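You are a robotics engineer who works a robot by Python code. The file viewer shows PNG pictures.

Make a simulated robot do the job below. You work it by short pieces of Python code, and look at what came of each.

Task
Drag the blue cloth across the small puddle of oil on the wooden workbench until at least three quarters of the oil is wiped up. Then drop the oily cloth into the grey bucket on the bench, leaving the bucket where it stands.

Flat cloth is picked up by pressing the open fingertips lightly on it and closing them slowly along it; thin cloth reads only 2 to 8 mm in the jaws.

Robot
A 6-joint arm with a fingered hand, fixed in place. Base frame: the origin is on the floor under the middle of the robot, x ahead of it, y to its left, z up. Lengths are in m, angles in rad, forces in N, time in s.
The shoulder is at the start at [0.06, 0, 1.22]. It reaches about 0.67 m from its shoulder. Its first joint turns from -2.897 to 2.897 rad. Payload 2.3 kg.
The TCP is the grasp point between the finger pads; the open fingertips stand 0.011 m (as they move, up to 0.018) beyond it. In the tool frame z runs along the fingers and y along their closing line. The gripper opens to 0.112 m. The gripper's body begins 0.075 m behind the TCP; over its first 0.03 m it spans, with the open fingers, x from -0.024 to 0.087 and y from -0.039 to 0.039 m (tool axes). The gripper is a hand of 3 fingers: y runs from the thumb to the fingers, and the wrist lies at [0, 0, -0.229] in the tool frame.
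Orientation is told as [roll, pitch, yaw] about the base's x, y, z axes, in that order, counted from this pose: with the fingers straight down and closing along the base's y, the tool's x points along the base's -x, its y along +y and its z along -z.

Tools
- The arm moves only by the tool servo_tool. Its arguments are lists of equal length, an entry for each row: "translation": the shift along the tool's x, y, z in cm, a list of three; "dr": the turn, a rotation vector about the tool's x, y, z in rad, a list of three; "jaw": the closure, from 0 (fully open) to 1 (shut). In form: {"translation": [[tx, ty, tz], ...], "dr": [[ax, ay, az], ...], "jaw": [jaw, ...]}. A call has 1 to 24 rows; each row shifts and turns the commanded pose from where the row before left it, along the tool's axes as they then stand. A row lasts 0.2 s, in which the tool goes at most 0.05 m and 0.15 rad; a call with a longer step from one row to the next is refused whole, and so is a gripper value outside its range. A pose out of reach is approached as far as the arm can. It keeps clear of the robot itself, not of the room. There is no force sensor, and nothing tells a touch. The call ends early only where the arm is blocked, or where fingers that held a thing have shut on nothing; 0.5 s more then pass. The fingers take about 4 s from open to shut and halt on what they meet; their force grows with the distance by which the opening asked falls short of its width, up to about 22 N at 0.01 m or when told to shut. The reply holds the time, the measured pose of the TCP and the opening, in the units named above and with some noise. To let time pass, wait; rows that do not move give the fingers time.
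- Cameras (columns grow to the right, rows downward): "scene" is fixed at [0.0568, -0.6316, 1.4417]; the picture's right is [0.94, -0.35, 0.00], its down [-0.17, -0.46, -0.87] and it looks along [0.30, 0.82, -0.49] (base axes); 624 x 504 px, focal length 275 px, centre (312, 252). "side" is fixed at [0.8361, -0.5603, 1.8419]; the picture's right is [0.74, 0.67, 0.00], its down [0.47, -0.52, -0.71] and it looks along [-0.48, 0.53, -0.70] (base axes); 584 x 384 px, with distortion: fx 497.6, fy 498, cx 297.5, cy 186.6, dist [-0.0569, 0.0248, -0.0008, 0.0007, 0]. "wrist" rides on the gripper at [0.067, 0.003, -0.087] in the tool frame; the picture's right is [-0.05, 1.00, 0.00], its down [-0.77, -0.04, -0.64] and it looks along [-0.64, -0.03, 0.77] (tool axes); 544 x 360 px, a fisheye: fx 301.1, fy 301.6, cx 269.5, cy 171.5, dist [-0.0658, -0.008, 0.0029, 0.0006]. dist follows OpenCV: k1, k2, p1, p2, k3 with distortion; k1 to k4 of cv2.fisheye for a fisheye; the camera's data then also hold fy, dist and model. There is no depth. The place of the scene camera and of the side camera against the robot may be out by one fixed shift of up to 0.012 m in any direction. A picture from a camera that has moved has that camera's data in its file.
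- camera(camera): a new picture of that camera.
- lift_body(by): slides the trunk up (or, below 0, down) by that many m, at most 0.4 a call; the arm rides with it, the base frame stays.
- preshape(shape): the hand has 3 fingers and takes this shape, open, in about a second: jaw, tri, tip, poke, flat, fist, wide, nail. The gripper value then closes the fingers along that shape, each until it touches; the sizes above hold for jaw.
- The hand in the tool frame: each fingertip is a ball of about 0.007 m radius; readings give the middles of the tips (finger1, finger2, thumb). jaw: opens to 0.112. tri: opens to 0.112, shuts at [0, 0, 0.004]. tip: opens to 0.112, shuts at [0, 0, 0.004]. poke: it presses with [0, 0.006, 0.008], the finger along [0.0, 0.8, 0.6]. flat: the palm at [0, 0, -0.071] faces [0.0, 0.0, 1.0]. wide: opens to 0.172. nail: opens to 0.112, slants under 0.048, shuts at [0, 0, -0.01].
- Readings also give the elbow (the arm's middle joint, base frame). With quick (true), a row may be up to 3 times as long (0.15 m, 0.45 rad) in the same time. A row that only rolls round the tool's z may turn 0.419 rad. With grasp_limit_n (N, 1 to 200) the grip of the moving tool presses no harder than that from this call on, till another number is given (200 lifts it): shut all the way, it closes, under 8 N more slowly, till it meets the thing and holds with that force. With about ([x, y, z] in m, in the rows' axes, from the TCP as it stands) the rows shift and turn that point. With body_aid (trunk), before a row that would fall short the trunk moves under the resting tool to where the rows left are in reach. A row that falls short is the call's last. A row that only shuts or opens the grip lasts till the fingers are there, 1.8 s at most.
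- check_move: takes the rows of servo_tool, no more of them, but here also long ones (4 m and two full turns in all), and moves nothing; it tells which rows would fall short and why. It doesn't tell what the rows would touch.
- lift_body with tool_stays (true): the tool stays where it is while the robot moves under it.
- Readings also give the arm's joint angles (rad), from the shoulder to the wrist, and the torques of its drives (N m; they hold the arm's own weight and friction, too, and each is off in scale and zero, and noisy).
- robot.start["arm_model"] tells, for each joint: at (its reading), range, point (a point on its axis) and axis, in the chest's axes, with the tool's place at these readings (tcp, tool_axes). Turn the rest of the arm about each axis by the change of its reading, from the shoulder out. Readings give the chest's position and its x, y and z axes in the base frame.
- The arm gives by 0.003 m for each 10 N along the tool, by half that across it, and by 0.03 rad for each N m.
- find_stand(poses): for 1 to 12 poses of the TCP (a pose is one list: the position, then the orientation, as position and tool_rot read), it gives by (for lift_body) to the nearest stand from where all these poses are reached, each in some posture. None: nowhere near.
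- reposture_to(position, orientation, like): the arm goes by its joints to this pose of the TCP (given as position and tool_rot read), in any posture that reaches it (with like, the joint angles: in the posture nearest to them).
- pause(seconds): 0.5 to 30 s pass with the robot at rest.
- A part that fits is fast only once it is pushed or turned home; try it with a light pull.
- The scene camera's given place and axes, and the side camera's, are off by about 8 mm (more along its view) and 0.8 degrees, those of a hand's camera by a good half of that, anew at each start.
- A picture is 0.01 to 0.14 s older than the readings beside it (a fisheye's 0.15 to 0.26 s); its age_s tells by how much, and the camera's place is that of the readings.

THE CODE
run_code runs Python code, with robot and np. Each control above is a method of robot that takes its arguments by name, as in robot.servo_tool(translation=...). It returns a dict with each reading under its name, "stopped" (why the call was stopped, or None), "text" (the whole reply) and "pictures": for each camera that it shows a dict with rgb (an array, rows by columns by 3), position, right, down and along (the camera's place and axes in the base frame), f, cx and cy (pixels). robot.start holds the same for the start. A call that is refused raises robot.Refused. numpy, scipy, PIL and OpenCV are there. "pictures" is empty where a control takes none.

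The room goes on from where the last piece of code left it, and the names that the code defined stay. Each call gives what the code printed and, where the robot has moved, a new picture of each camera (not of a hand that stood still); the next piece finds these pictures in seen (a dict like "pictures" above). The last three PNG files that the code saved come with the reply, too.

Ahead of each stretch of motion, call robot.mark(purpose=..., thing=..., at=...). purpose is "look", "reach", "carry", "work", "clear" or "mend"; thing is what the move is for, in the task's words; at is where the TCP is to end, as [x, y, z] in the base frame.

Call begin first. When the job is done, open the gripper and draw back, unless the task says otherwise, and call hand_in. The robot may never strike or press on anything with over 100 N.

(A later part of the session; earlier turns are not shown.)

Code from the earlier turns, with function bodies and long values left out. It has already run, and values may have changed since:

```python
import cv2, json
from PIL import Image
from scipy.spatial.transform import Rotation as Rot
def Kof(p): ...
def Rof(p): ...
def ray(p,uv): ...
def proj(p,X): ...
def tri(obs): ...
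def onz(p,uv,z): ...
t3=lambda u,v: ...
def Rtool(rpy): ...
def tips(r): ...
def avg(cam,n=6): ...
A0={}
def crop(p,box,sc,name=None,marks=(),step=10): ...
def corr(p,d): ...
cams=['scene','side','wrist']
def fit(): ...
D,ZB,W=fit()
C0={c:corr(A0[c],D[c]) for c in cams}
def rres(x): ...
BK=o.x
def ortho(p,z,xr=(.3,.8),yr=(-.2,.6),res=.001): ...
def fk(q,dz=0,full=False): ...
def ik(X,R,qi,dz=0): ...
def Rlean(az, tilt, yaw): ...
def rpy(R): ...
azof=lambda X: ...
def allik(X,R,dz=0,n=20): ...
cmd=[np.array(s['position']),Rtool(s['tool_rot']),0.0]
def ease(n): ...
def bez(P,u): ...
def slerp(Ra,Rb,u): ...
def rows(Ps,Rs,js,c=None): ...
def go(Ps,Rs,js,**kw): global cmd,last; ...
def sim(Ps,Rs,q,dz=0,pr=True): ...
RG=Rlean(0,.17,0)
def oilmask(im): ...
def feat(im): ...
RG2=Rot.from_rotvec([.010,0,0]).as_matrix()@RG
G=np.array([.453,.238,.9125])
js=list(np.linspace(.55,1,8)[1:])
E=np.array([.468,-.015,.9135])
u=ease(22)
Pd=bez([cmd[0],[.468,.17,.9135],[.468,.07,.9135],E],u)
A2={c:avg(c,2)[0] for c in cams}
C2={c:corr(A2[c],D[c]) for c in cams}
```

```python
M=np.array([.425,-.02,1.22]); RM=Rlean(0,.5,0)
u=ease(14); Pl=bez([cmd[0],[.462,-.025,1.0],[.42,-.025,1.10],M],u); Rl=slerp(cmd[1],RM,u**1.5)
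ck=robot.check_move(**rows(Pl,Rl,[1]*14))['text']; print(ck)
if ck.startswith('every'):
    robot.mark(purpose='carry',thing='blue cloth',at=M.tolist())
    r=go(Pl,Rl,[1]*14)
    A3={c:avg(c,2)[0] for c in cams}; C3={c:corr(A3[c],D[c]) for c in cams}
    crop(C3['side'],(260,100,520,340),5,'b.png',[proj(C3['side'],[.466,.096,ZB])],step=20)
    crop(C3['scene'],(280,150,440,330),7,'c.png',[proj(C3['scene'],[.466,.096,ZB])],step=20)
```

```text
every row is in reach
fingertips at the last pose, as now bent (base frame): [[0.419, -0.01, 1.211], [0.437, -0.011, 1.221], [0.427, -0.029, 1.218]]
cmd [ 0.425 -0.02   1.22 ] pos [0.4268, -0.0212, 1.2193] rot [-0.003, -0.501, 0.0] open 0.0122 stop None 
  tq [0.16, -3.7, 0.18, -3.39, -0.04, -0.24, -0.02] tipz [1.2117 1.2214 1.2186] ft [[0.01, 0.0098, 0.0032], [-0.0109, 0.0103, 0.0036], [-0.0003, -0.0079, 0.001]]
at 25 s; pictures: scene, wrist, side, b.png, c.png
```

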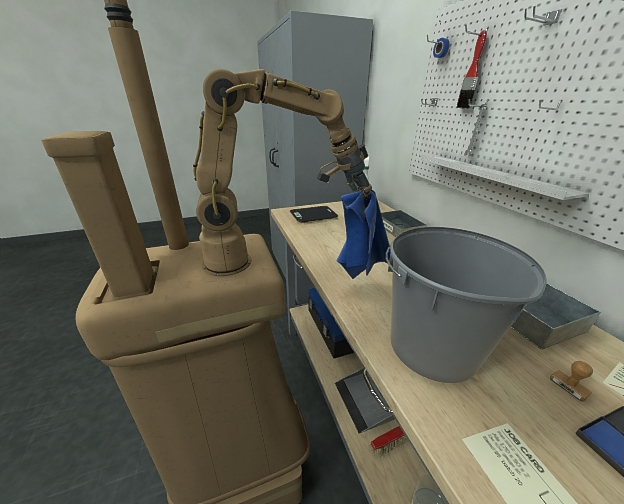

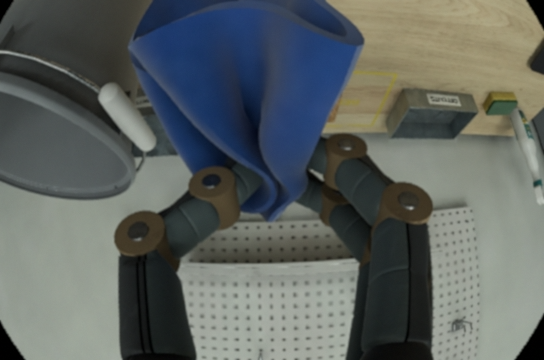

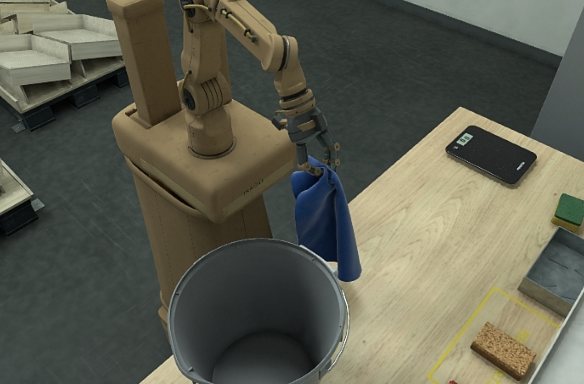

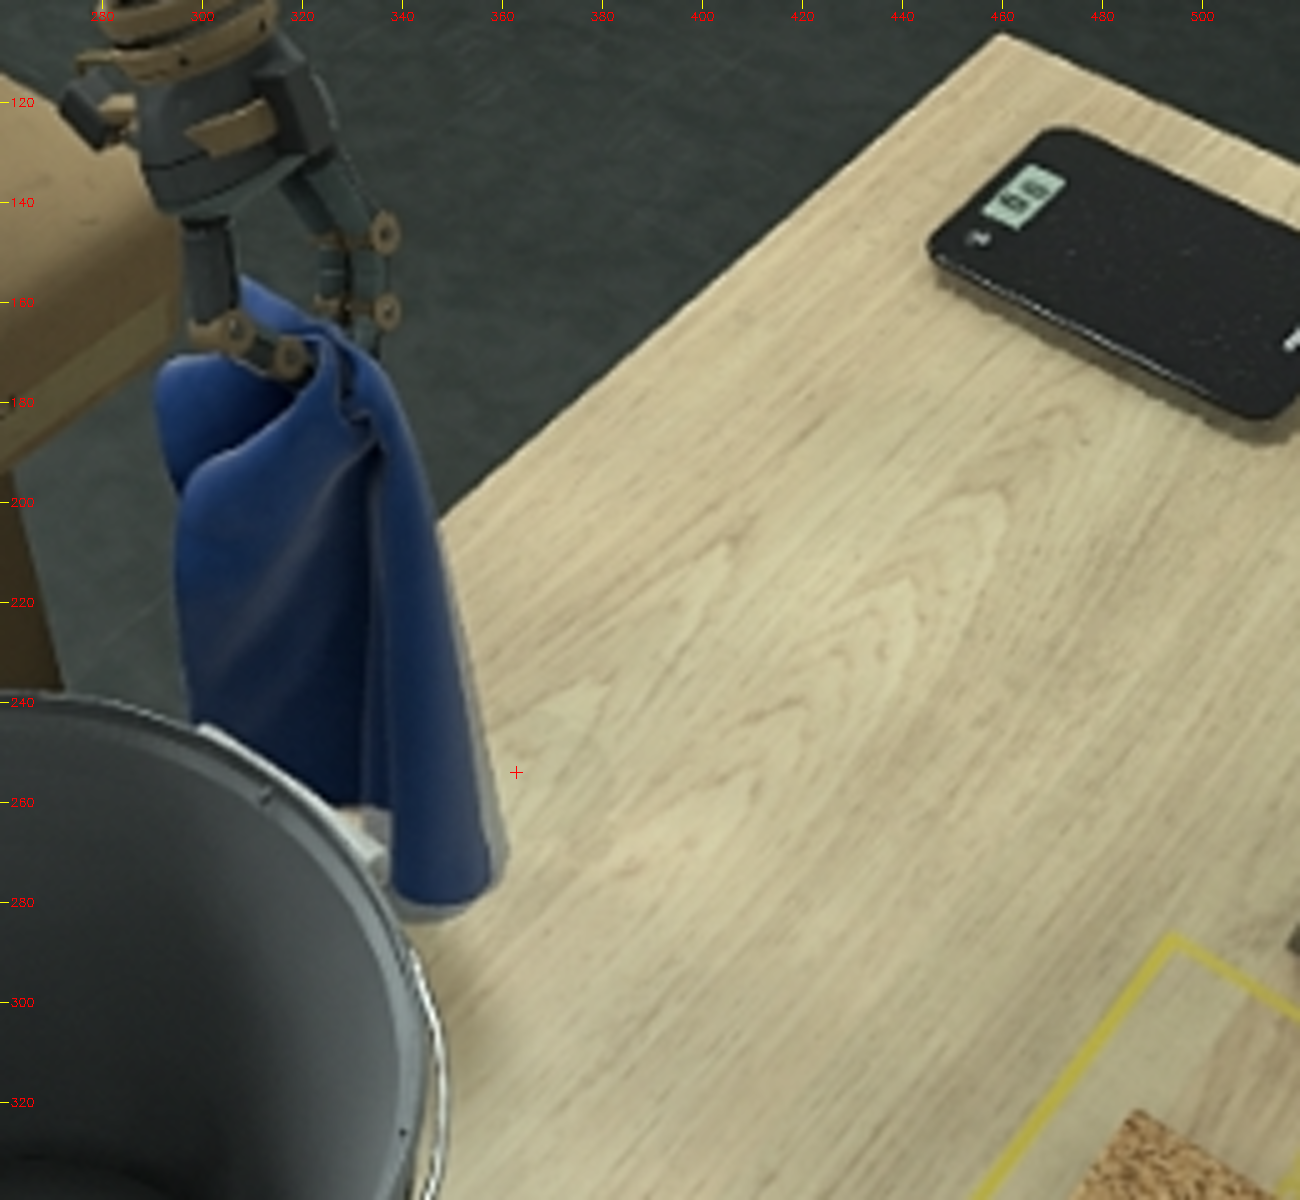

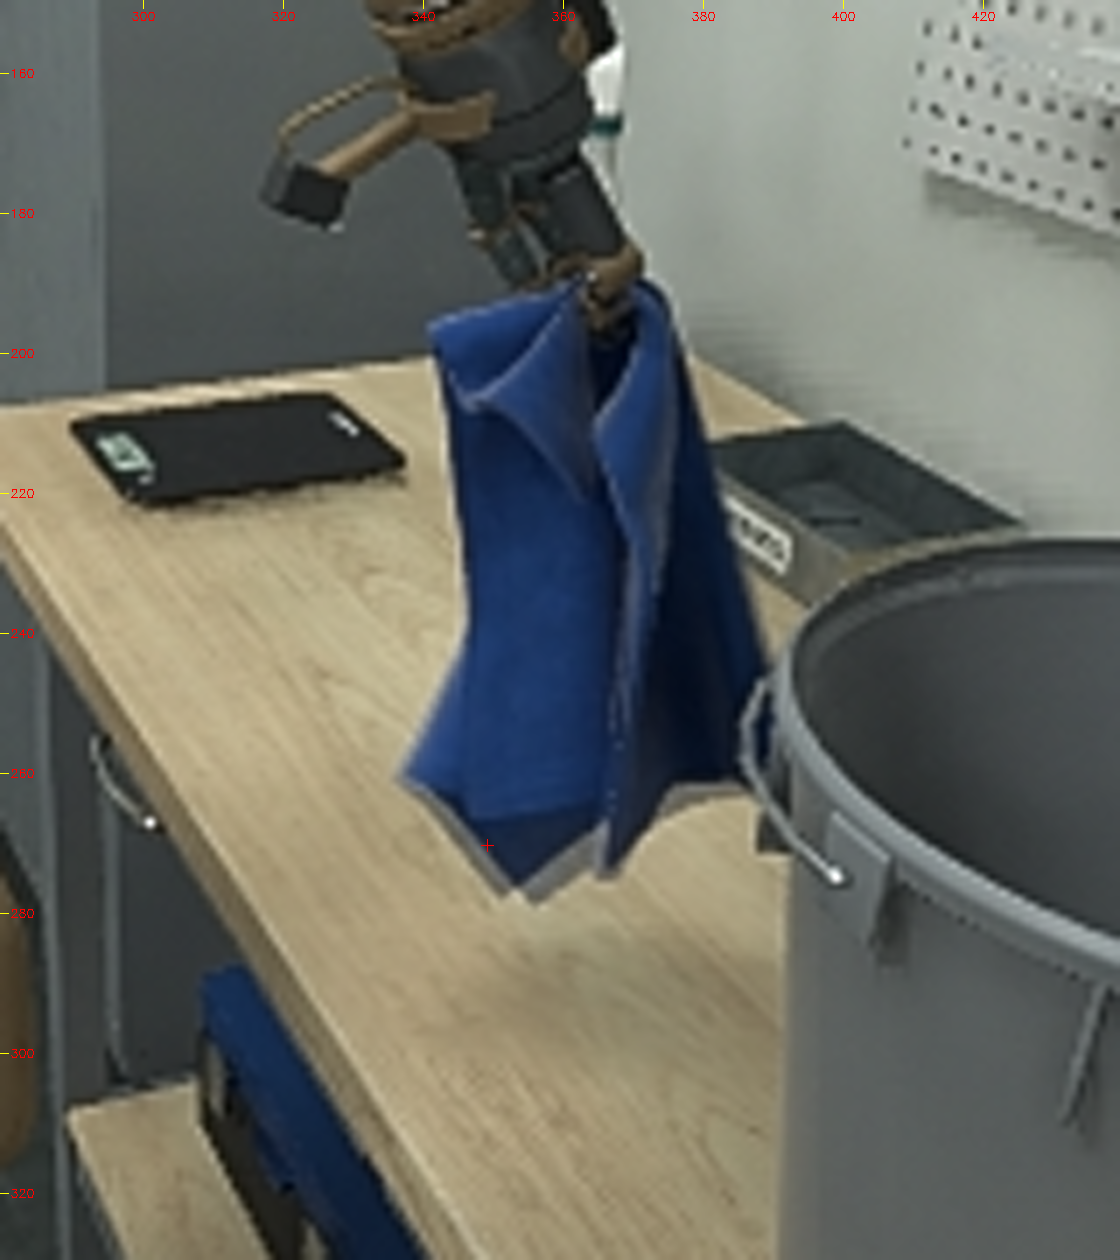

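```python
C3={c:corr(robot.camera(camera=c)['pictures'][c],D[c]) for c in ('scene','side')}
for uv in [(353,277),(337,260),(366,274),(390,259)]:
    d=ray(C3['scene'],uv); p=C3['scene']['position']
    print(uv,[p+d*(y-p[1])/d[1] for y in(-.08,-.02,.03,.07)])
print(onz(C3['side'],np.array([[349,279.],[360,272]]),.99))
B=np.array([.505,-.285,1.50]); RB=Rlean(azof(B),1.38,azof(B))
u=ease(24); Pc=bez([cmd[0],[.42,-.01,1.44],[.45,.0,1.53],[.49,-.14,1.52],B],u)
tl=.5+(1.38-.5)*np.clip(u/.9,0,1)
Rc=[Rlean(a,t,a) for a,t in zip(azof(B)*u**2.5,tl)]
rw=rows(Pc,Rc,[1]*24); print(np.linalg.norm(rw['translation'],axis=1).max(),np.linalg.norm(rw['dr'],axis=1).max())
q=sim(Pc,Rc,np.array(last['joint angles']))
print(robot.check_move(**rw)['text'])
B2=np.array([.508,-.288,1.29]); RB2=Rlean(azof(B),.85,azof(B))
u2=ease(8); sim(bez([B,B2],u2),slerp(RB,RB2,u2),q)
```

```text
(353, 277) [array([ 0.3807, -0.08  ,  1.0054]), array([ 0.416 , -0.02  ,  0.9579]), array([0.4455, 0.03  , 0.9184]), array([0.4691, 0.07  , 0.8867])]
(337, 260) [array([ 0.3283, -0.08  ,  1.0714]), array([ 0.358 , -0.02  ,  1.0311]), array([0.3828, 0.03  , 0.9975]), array([0.4025, 0.07  , 0.9706])]
(366, 274) [array([ 0.4217, -0.08  ,  1.006 ]), array([ 0.4615, -0.02  ,  0.9586]), array([0.4947, 0.03  , 0.9191]), array([0.5212, 0.07  , 0.8875])]
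(390, 259) [array([ 0.4953, -0.08  ,  1.0405]), array([ 0.5431, -0.02  ,  0.9968]), array([0.5829, 0.03  , 0.9605]), array([0.6148, 0.07  , 0.9313])]
[[ 0.5197 -0.037   0.99  ]
 [ 0.5259 -0.0077  0.99  ]]
3.023771786929557 0.07426174998735455
[ 0.4249 -0.0198  1.2244] [ 0.08  0.06  0.    1.76 -0.2   0.96 -1.93] 0.0
[ 0.4247 -0.0192  1.237 ] [ 0.08  0.04  0.    1.72 -0.22  1.   -1.94] 0.0
[ 0.4245 -0.0183  1.2564] [ 0.07  0.02  0.    1.67 -0.24  1.06 -1.95] 0.0
[ 0.4246 -0.0173  1.281 ] [ 0.07  0.    0.    1.6  -0.27  1.14 -1.97] 0.0
[ 0.4253 -0.0163  1.309 ] [ 0.07 -0.01  0.    1.5  -0.3   1.23 -1.99] 0.0
[ 0.4266 -0.0159  1.339 ] [ 0.07 -0.01  0.    1.38 -0.33  1.32 -2.01] 0.0
[ 0.4289 -0.0165  1.3691] [ 0.07  0.01  0.    1.24 -0.37  1.41 -2.03] 0.0
[ 0.4321 -0.0188  1.3981] [ 0.07  0.04  0.    1.09 -0.4   1.5  -2.06] 0.0
[ 0.4364 -0.0234  1.4248] [ 0.08  0.08  0.    0.93 -0.43  1.57 -2.08] 0.0
[ 0.4417 -0.031   1.4482] [ 0.11  0.14  0.    0.77 -0.45  1.64 -2.11] 0.0
[ 0.4477 -0.042   1.468 ] [ 0.14  0.2   0.    0.61 -0.46  1.68 -2.13] 0.0
[ 0.4544 -0.0566  1.4838] [ 0.18  0.26  0.    0.47 -0.45  1.7  -2.14] 0.0
[ 0.4614 -0.0747  1.4955] [ 0.23  0.3   0.    0.4  -0.42  1.66 -2.13] 0.0
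[ 0.4685 -0.096   1.5036] [ 0.28  0.29  0.    0.47 -0.35  1.53 -2.09] 0.0
[ 0.4753 -0.1199  1.5085] [ 0.34  0.26  0.    0.57 -0.27  1.36 -2.05] 0.0
[ 0.4818 -0.1454  1.5107] [ 0.39  0.25  0.    0.66 -0.2   1.2  -2.01] 0.0
[ 0.4875 -0.1715  1.5109] [ 0.44  0.24  0.    0.73 -0.14  1.04 -1.97] 0.0
[ 0.4925 -0.1971  1.5097] [ 0.47  0.26  0.    0.79 -0.1   0.91 -1.94] 0.0
[ 0.4966 -0.2211  1.5077] [ 0.51  0.28  0.    0.83 -0.07  0.79 -1.89] 0.0
[ 0.4998 -0.2424  1.5055] [ 0.53  0.34  0.    0.76 -0.11  0.78 -1.86] 0.0
[ 0.5022 -0.2602  1.5033] [ 0.55  0.41  0.    0.64 -0.16  0.82 -1.83] 0.0
[ 0.5038 -0.2736  1.5015] [ 0.56  0.49  0.    0.52 -0.2   0.87 -1.82] 0.0
[ 0.5047 -0.2821  1.5004] [ 0.57  0.56  0.    0.39 -0.25  0.94 -1.82] 0.0
[ 0.505 -0.285  1.5  ] [ 0.57  0.62  0.    0.27 -0.27  1.01 -1.84] 0.0002
every row is in reach
fingertips at the last pose, as now bent (base frame): [[0.514, -0.278, 1.488], [0.517, -0.28, 1.507], [0.504, -0.294, 1.498]]
[ 0.5051 -0.2851  1.491 ] [ 0.57  0.55  0.    0.45 -0.24  0.92 -1.81] 0.0
[ 0.5055 -0.2855  1.4672] [ 0.57  0.49  0.    0.62 -0.23  0.86 -1.79] 0.0
[ 0.5059 -0.2859  1.4336] [ 0.57  0.46  0.    0.74 -0.22  0.84 -1.79] 0.0
[ 0.5065 -0.2865  1.395 ] [ 0.57  0.47  0.    0.83 -0.22  0.85 -1.79] 0.0
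[ 0.5071 -0.2871  1.3564] [ 0.57  0.5   0.    0.88 -0.23  0.87 -1.8 ] 0.0
[ 0.5075 -0.2875  1.3228] [ 0.57  0.54  0.    0.89 -0.24  0.9  -1.81] 0.0
[ 0.5079 -0.2879  1.299 ] [ 0.57  0.58  0.    0.89 -0.25  0.93 -1.82] 0.0
[ 0.508 -0.288  1.29 ] [ 0.57  0.6   0.    0.88 -0.25  0.95 -1.82] 0.0
at 25 s; pictures: scene, wrist, side
```

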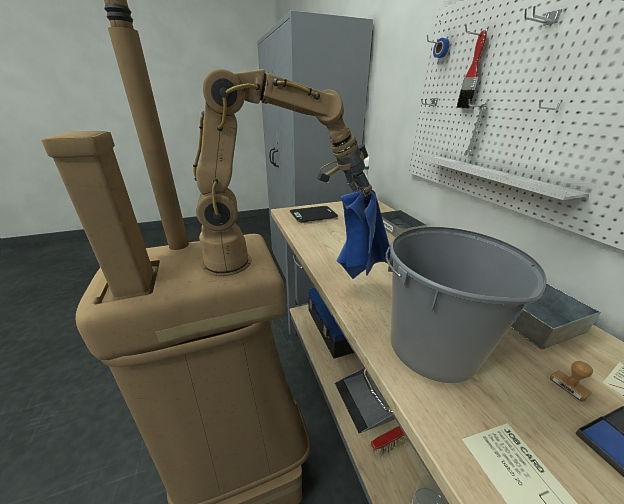

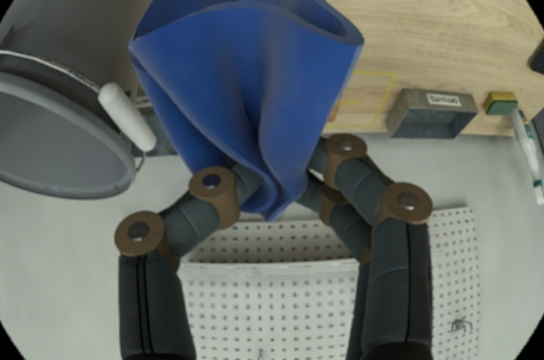

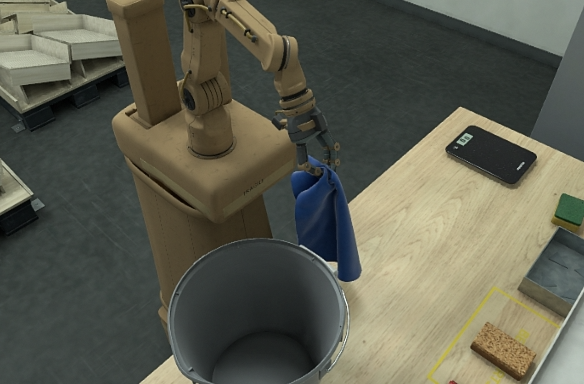

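```python
B=np.array([.485,-.275,1.495]); RB=Rlean(azof(B),1.33,azof(B))
u=ease(22); Pc=bez([cmd[0],[.42,-.01,1.44],[.445,.0,1.53],[.475,-.13,1.52],B],u)
tl=.5+(1.33-.5)*(1-(1-u)**1.8)
Rc=[Rlean(a,t,a) for a,t in zip(azof(B)*u**2.5,tl)]
rw=rows(Pc,Rc,[1]*22)
q=np.array(last['joint angles']); el=[]
for P,R in zip(Pc,Rc): q,e=ik(P,R,q); el.append(q[3])
print(np.round(el,2))
ck=robot.check_move(**rw)['text']; print(ck)
if ck.startswith('every'):
    robot.mark(purpose='carry',thing='oily cloth',at=B.tolist())
    r=go(Pc,Rc,[1]*22)
    C4={c:corr(robot.camera(camera=c)['pictures'][c],D[c]) for c in cams}
    crop(C4['side'],(140,0,440,384),4,'b.png',step=20)
    crop(C4['scene'],(300,40,580,340),4,'c.png',step=20)
    Image.fromarray(np.vstack([np.hstack([ortho(C[c],ZB,(.32,.64),(-.1,.25),.0007) for C in (C0,C4)]) for c in ('scene','side')])).save('a.png')
```

```text
[1.76 1.73 1.69 1.63 1.55 1.45 1.34 1.24 1.14 1.06 1.   0.97 0.95 0.95
 0.94 0.92 0.89 0.85 0.79 0.73 0.68 0.66]
every row is in reach
fingertips at the last pose, as now bent (base frame): [[0.493, -0.268, 1.483], [0.497, -0.271, 1.502], [0.484, -0.284, 1.493]]
cmd [ 0.485 -0.275  1.495] pos [0.4869, -0.2768, 1.4925] rot [0.009, -1.329, -0.579] open 0.0107 stop None 
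  tq [-0.06, -6.01, 0.08, -2.68, -0.07, -0.67, 0.05] tipz [1.4825 1.5011 1.4923] ft [[0.0098, 0.008, 0.0019], [-0.0096, 0.0092, 0.003], [-0.0005, -0.0091, 0.0026]]
at 30 s; pictures: scene, wrist, side, b.png, c.png, a.png
```

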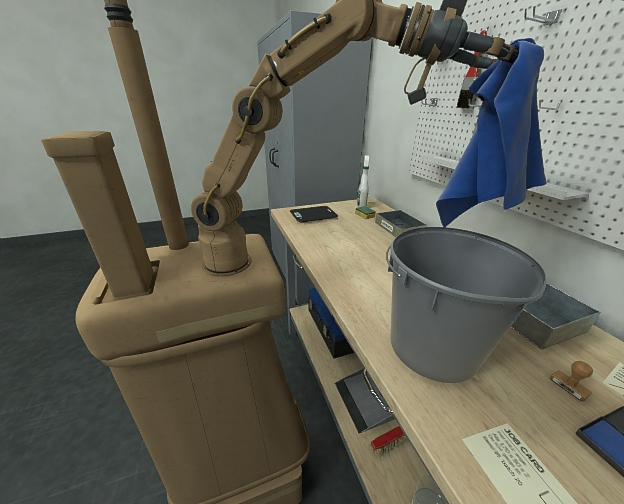

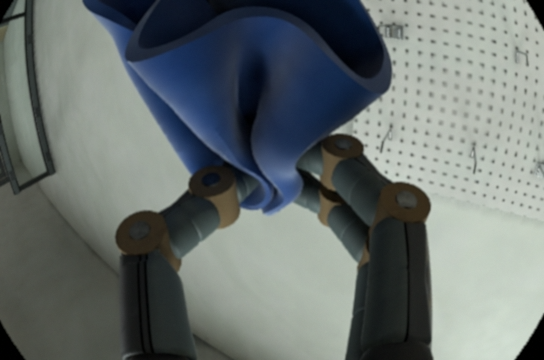

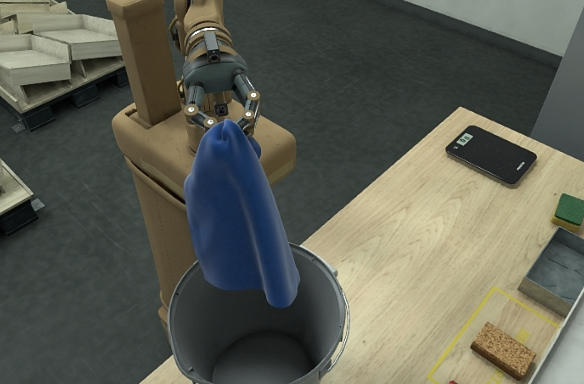

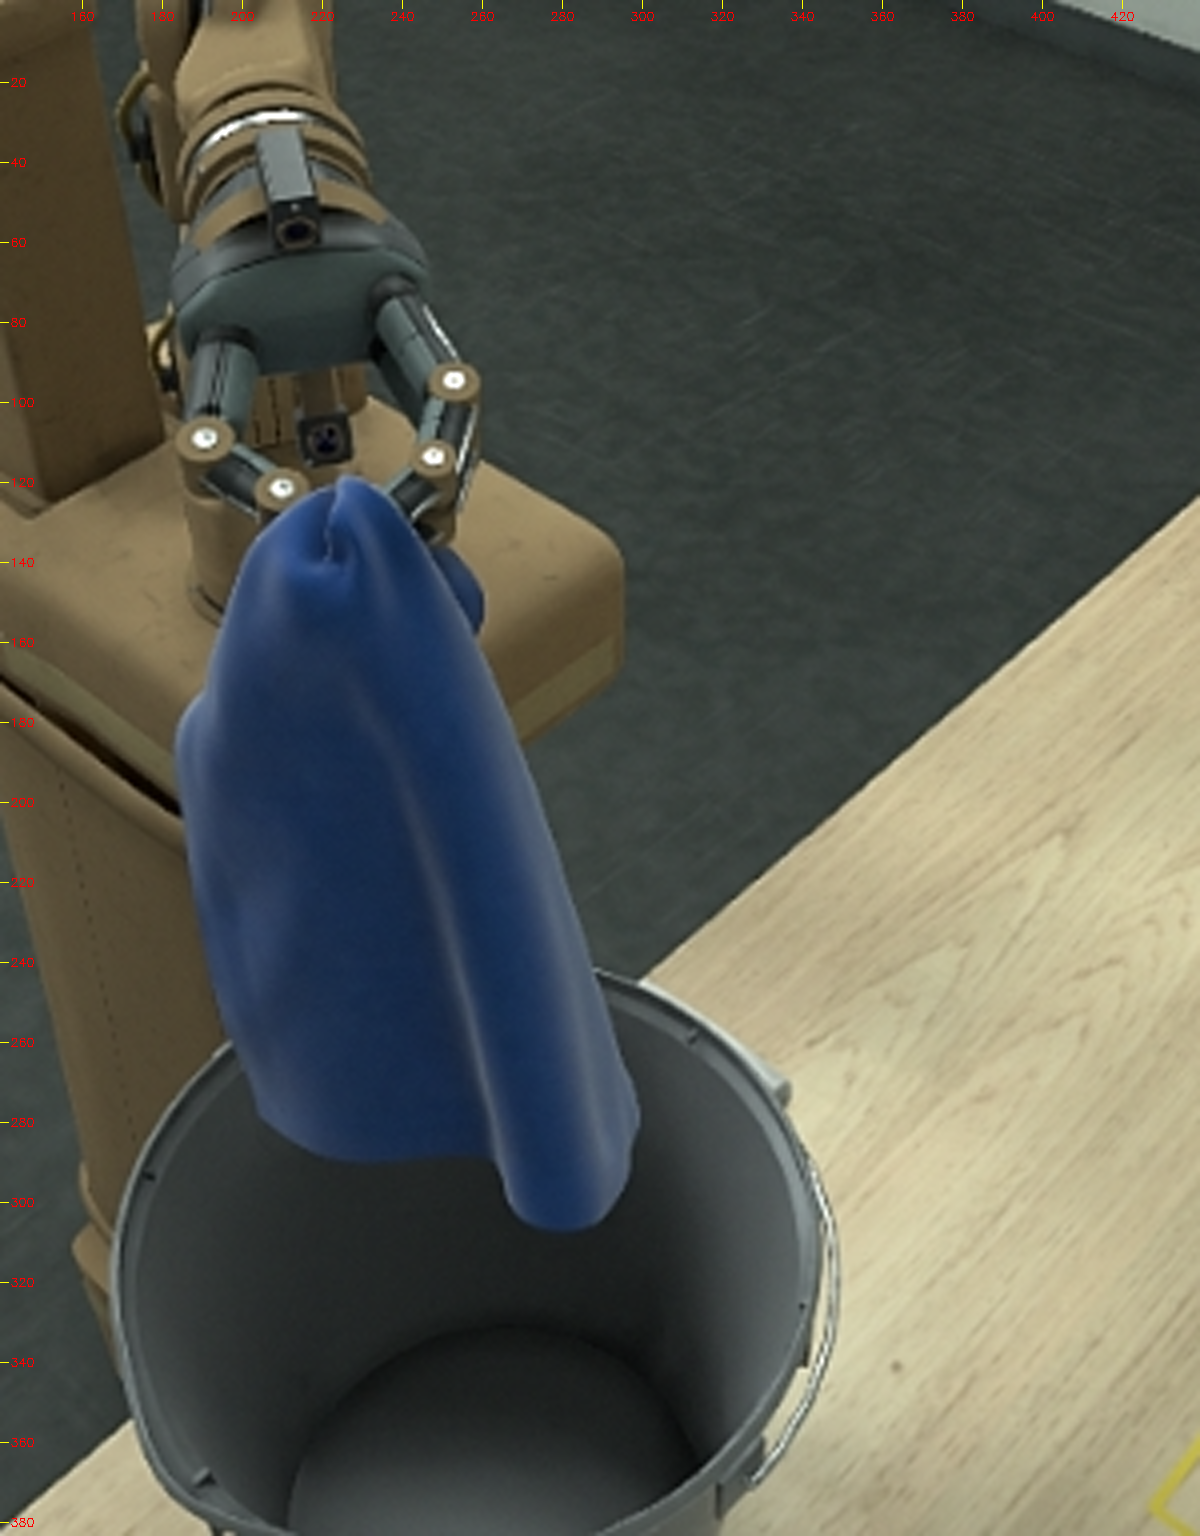

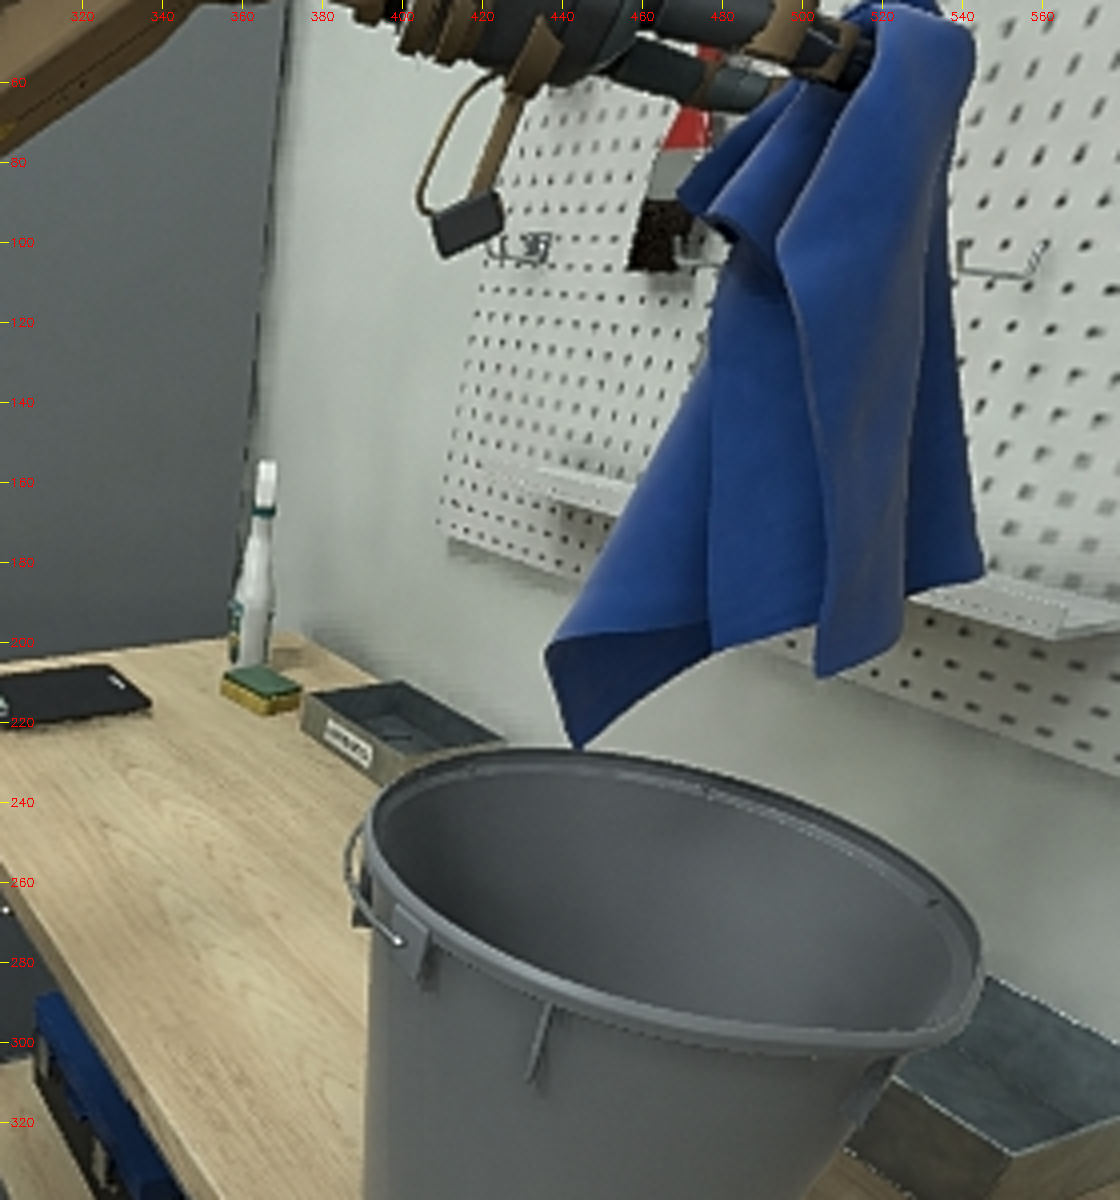

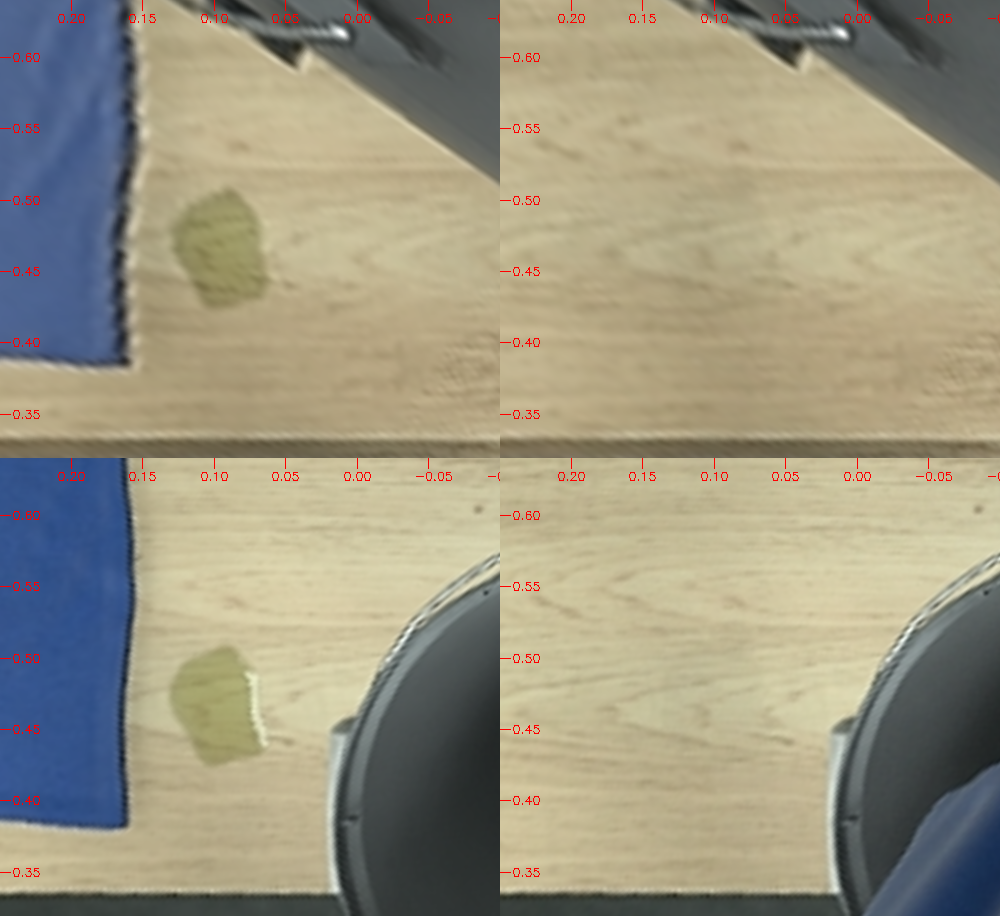

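```python
C4={c:corr(avg(c,5)[0],D[c]) for c in ('scene','side')}
ims=[]
for c in ('scene','side'):
    a=ortho(C0[c],ZB,(.34,.62),(-.05,.25)).astype(np.float32); b=ortho(C4[c],ZB,(.34,.62),(-.05,.25)).astype(np.float32)
    fa=oilmask(a); fb=oilmask(b)
    yy,xx=np.mgrid[:a.shape[0],:a.shape[1]]; d=np.hypot(yy-154,xx-154)
    ins=d<25; ring=(d>48)&(d<58)
    print(c,'blue/green before',fa[ins].mean(),fa[ring].mean(),'after',fb[ins].mean(),fb[ring].mean(), b[ins].mean(0),b[ring].mean(0))
    ims.append(np.hstack([np.clip((b-b[ring].mean(0))*4+128,0,255),np.repeat(np.clip((fb-fb[ring].mean())*1200+128,0,255)[...,None],3,2),np.clip((b/(a+1)-1)*600+128,0,255)]))
Image.fromarray(cv2.resize(np.vstack(ims).astype(np.uint8),None,fx=2,fy=2)).save('a.png')
for uv in [(444,226),(436,202),(478,196),(504,209),(545,184)]:
    print(uv)
    d=ray(C4['scene'],uv); p=C4['scene']['position']
    for y in(-.34,-.30,-.26,-.22,-.18,-.14):
        X=p+d*(y-p[1])/d[1]; print('   ',X,'len',round(np.linalg.norm(X-B),3),'side',proj(C4['side'],X).round(),'r',round(np.linalg.norm(X[:2]-BK[:2]),3))
```

```text
scene blue/green before 0.6633222 0.78584296 after 0.79289895 0.7843547 [178.4549 169.0376 134.8717] [179.5678 167.4142 132.1987]
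side blue/green before 0.67008764 0.8022505 after 0.80486494 0.8017911 [191.813  185.7038 150.305 ] [193.114  184.1681 148.5333]
(444, 226)
    [ 0.3783 -0.34    1.2704] len 0.257 side [162. 241.] r 0.144
    [ 0.4224 -0.3     1.2468] len 0.257 side [204. 251.] r 0.09
    [ 0.4666 -0.26    1.2233] len 0.273 side [244. 261.] r 0.048
    [ 0.5107 -0.22    1.1997] len 0.301 side [283. 270.] r 0.061
    [ 0.5549 -0.18    1.1762] len 0.34 side [320. 279.] r 0.11
    [ 0.5991 -0.14    1.1526] len 0.385 side [356. 287.] r 0.167
(436, 202)
    [ 0.3513 -0.34    1.3118] len 0.236 side [145. 214.] r 0.169
    [ 0.3918 -0.3     1.2939] len 0.223 side [186. 221.] r 0.12
    [ 0.4323 -0.26    1.2761] len 0.226 side [226. 227.] r 0.08
    [ 0.4728 -0.22    1.2582] len 0.243 side [264. 234.] r 0.071
    [ 0.5133 -0.18    1.2403] len 0.273 side [301. 240.] r 0.101
    [ 0.5537 -0.14    1.2224] len 0.312 side [337. 246.] r 0.147
(478, 196)
    [ 0.4304 -0.34    1.3121] len 0.202 side [179. 242.] r 0.099
    [ 0.4817 -0.3     1.2942] len 0.202 side [227. 253.] r 0.034
    [ 0.533  -0.26    1.2764] len 0.224 side [274. 264.] r 0.031
    [ 0.5843 -0.22    1.2585] len 0.262 side [320. 274.] r 0.096
    [ 0.6356 -0.18    1.2407] len 0.31 side [364. 284.] r 0.161
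    [ 0.6869 -0.14    1.2228] len 0.365 side [407. 294.] r 0.226
(504, 209)
    [ 0.4985 -0.34    1.2827] len 0.222 side [214. 283.] r 0.06
    [ 0.5591 -0.3     1.2609] len 0.247 side [268. 299.] r 0.053
    [ 0.6197 -0.26    1.239 ] len 0.29 side [320. 314.] r 0.112
    [ 0.6802 -0.22    1.2171] len 0.344 side [371. 330.] r 0.181
    [ 0.7408 -0.18    1.1953] len 0.405 side [421. 344.] r 0.252
    [ 0.8014 -0.14    1.1734] len 0.471 side [469. 358.] r 0.324
(545, 184)
    [ 0.5758 -0.34    1.3169] len 0.21 side [253. 302.] r 0.089
    [ 0.647  -0.3     1.2997] len 0.255 side [318. 323.] r 0.138
    [ 0.7181 -0.26    1.2825] len 0.316 side [382. 343.] r 0.209
    [ 0.7892 -0.22    1.2653] len 0.385 side [447. 363.] r 0.286
    [ 0.8604 -0.18    1.2481] len 0.459 side [510. 382.] r 0.365
    [ 0.9315 -0.14    1.2309] len 0.536 side [573. 402.] r 0.444
at 30 s; pictures: a.png
```

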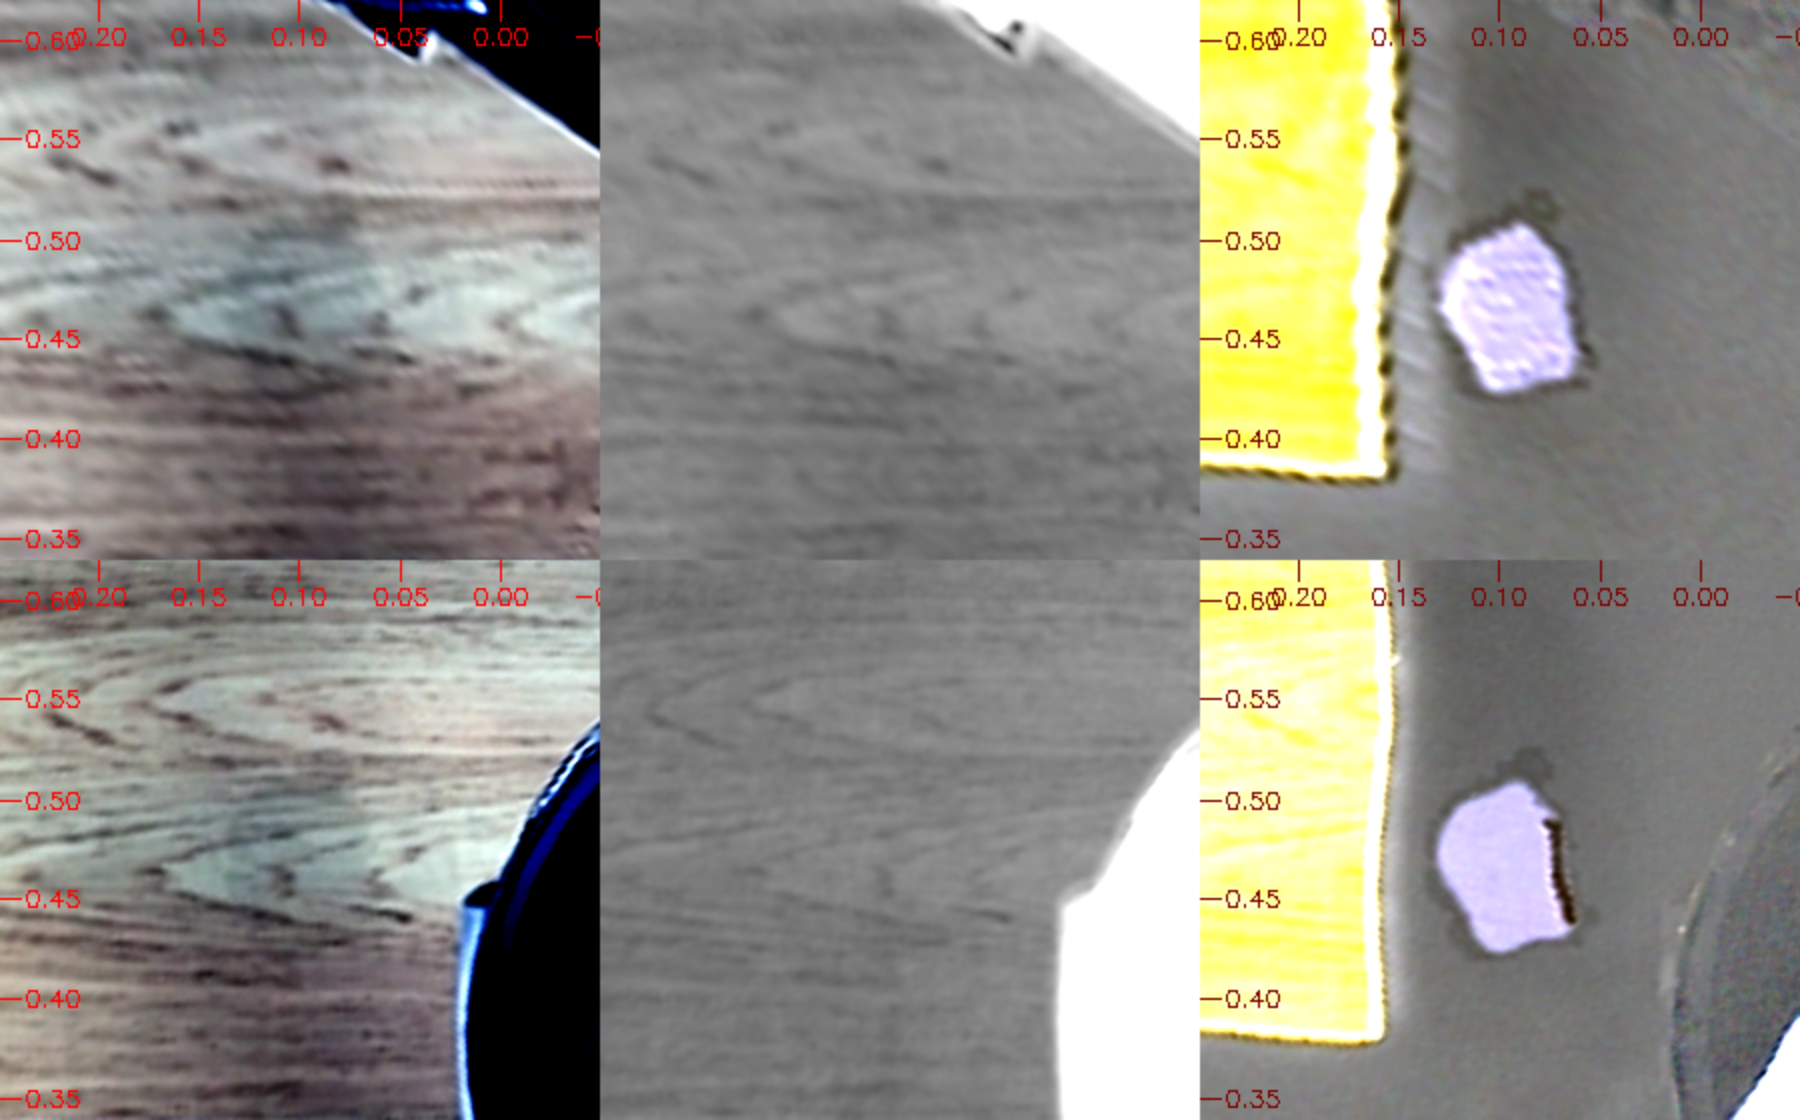

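```python
B2=np.array([.502,-.283,1.245]); RB2=Rlean(azof(B),.75,azof(B))
u=ease(11); Pe=bez([cmd[0],[.487,-.277,1.33],B2],u); Re=slerp(cmd[1],RB2,u)
ck=robot.check_move(**rows(Pe,Re,[1]*11))['text']; print(ck)
if ck.startswith('every'):
    robot.mark(purpose='carry',thing='oily cloth',at=B2.tolist())
    r=go(Pe,Re,[1]*11)
    if r['stopped'] is None:
        robot.mark(purpose='clear',thing='oily cloth',at=B2.tolist())
        r=go([B2],[RB2],[.45])
```

```text
every row is in reach
fingertips at the last pose, as now bent (base frame): [[0.503, -0.274, 1.235], [0.517, -0.282, 1.248], [0.5, -0.292, 1.242]]
cmd [ 0.502 -0.283  1.245] pos [0.5039, -0.2836, 1.2435] rot [0.002, -0.749, -0.579] open 0.0103 stop None 
  tq [0.02, -7.08, 0.1, -3.24, -0.02, -0.39, 0.04] tipz [1.2344 1.2479 1.2419] ft [[0.01, 0.0091, 0.0031], [-0.0096, 0.0092, 0.003], [-0.0005, -0.0091, 0.0026]]
cmd [ 0.502 -0.283  1.245] pos [0.5038, -0.2836, 1.2438] rot [0.002, -0.749, -0.58] open 0.0629 stop None 
  tq [0.05, -6.58, 0.17, -3.0, -0.01, -0.32, 0.0] tipz [1.2336 1.2471 1.2412] ft [[0.0096, 0.0377, 0.0051], [-0.0107, 0.0382, 0.0055], [-0.0001, -0.0391, 0.0036]]
at 35 s; pictures: scene, wrist, side
```

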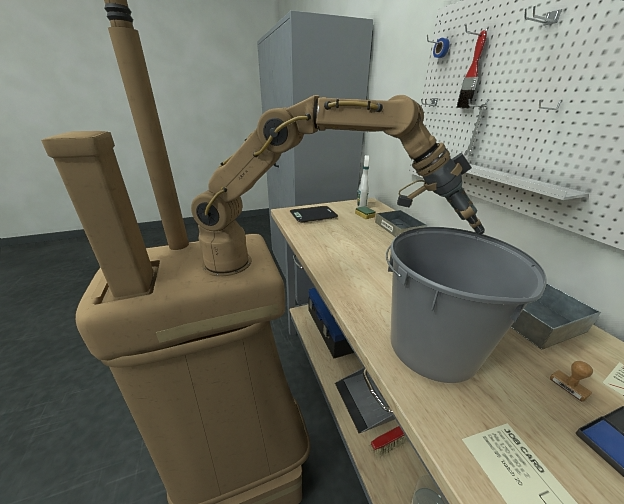

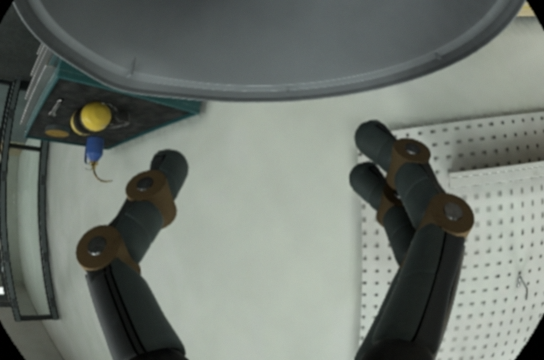

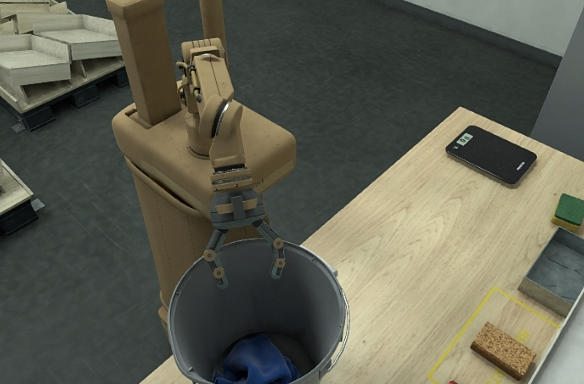

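```python
H=np.array([.365,-.18,1.34]); RH=Rlean(azof(B),.6,azof(B))
u=ease(9); robot.mark(purpose='clear',thing='grey bucket',at=H.tolist())
r=go(bez([cmd[0],[.455,-.25,1.31],H],u),slerp(cmd[1],RH,u),list(.45*(1-np.arange(1,10)/9)))
F={c:robot.camera(camera=c)['pictures'][c] for c in ('scene','side')}
for c,n in(('scene','a.png'),('side','b.png')):
    df=np.clip(np.abs(F[c]['rgb'].astype(int)-A0[c]['rgb'])*3,0,255).astype(np.uint8)
    Image.fromarray(np.hstack([F[c]['rgb'],df])).save(n)
```

```text
cmd [ 0.365 -0.18   1.34 ] pos [0.367, -0.181, 1.3369] rot [0.001, -0.601, -0.572] open 0.112 stop None 
  tq [0.16, -3.22, 0.17, -2.65, -0.01, -0.29, 0.02] tipz [1.3267 1.3392 1.3344] ft [[0.0105, 0.0631, 0.0052], [-0.0096, 0.0634, 0.0039], [0.0001, -0.0635, 0.0029]]
at 38 s; pictures: scene, wrist, side, a.png, b.png
```

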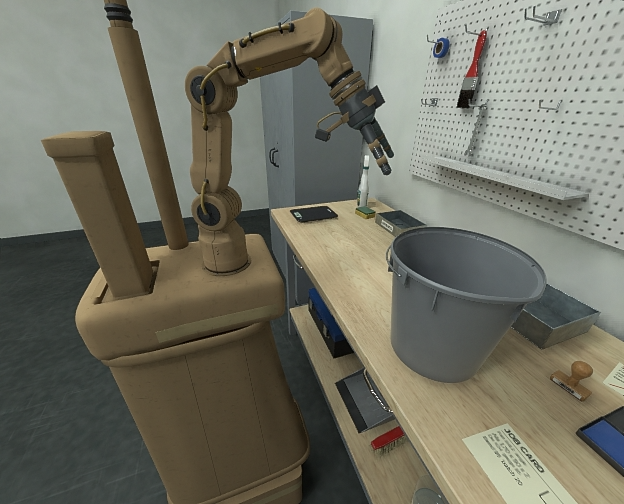

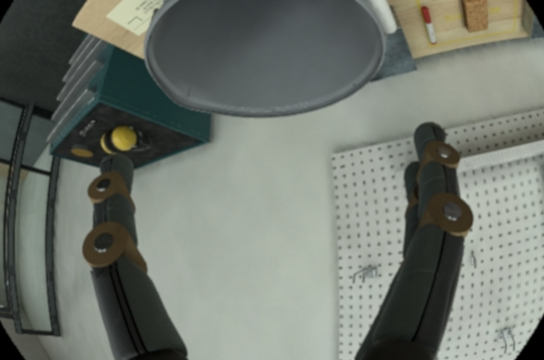

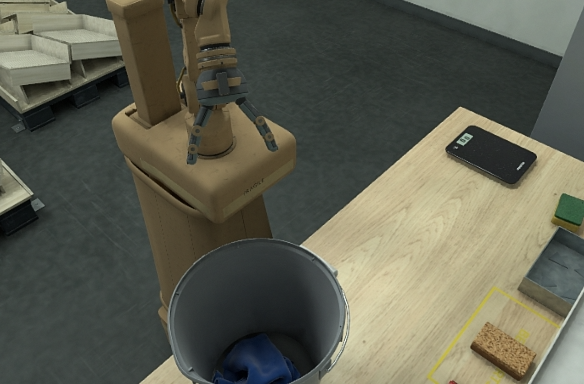

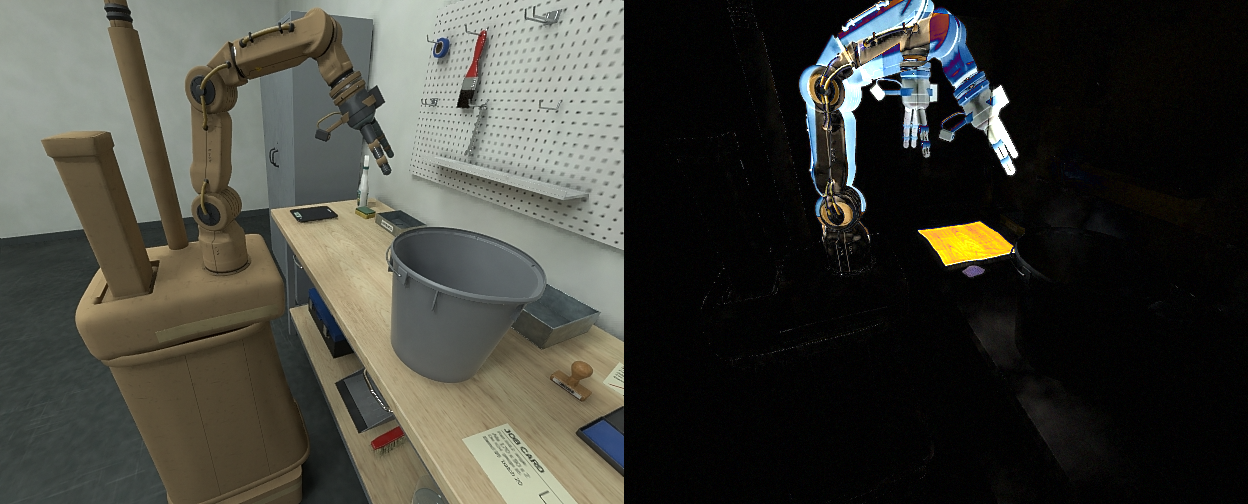

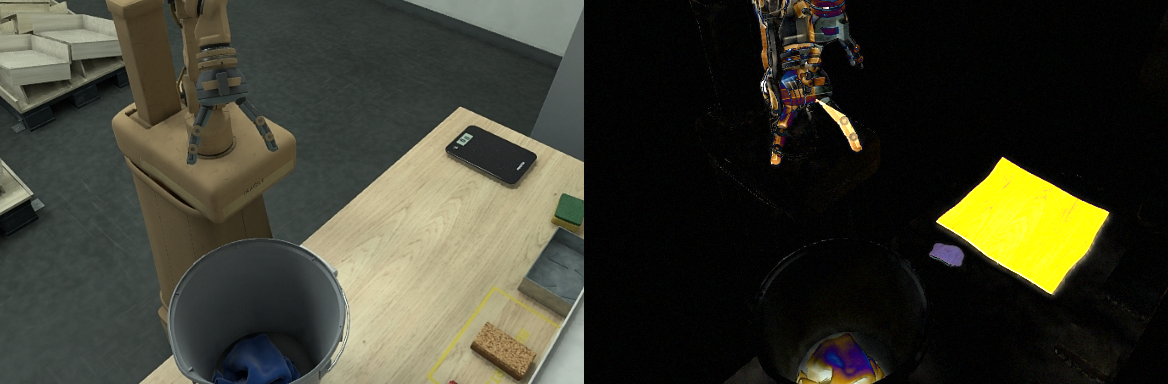

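Request:
hand_in()

```text
Handed in.
```

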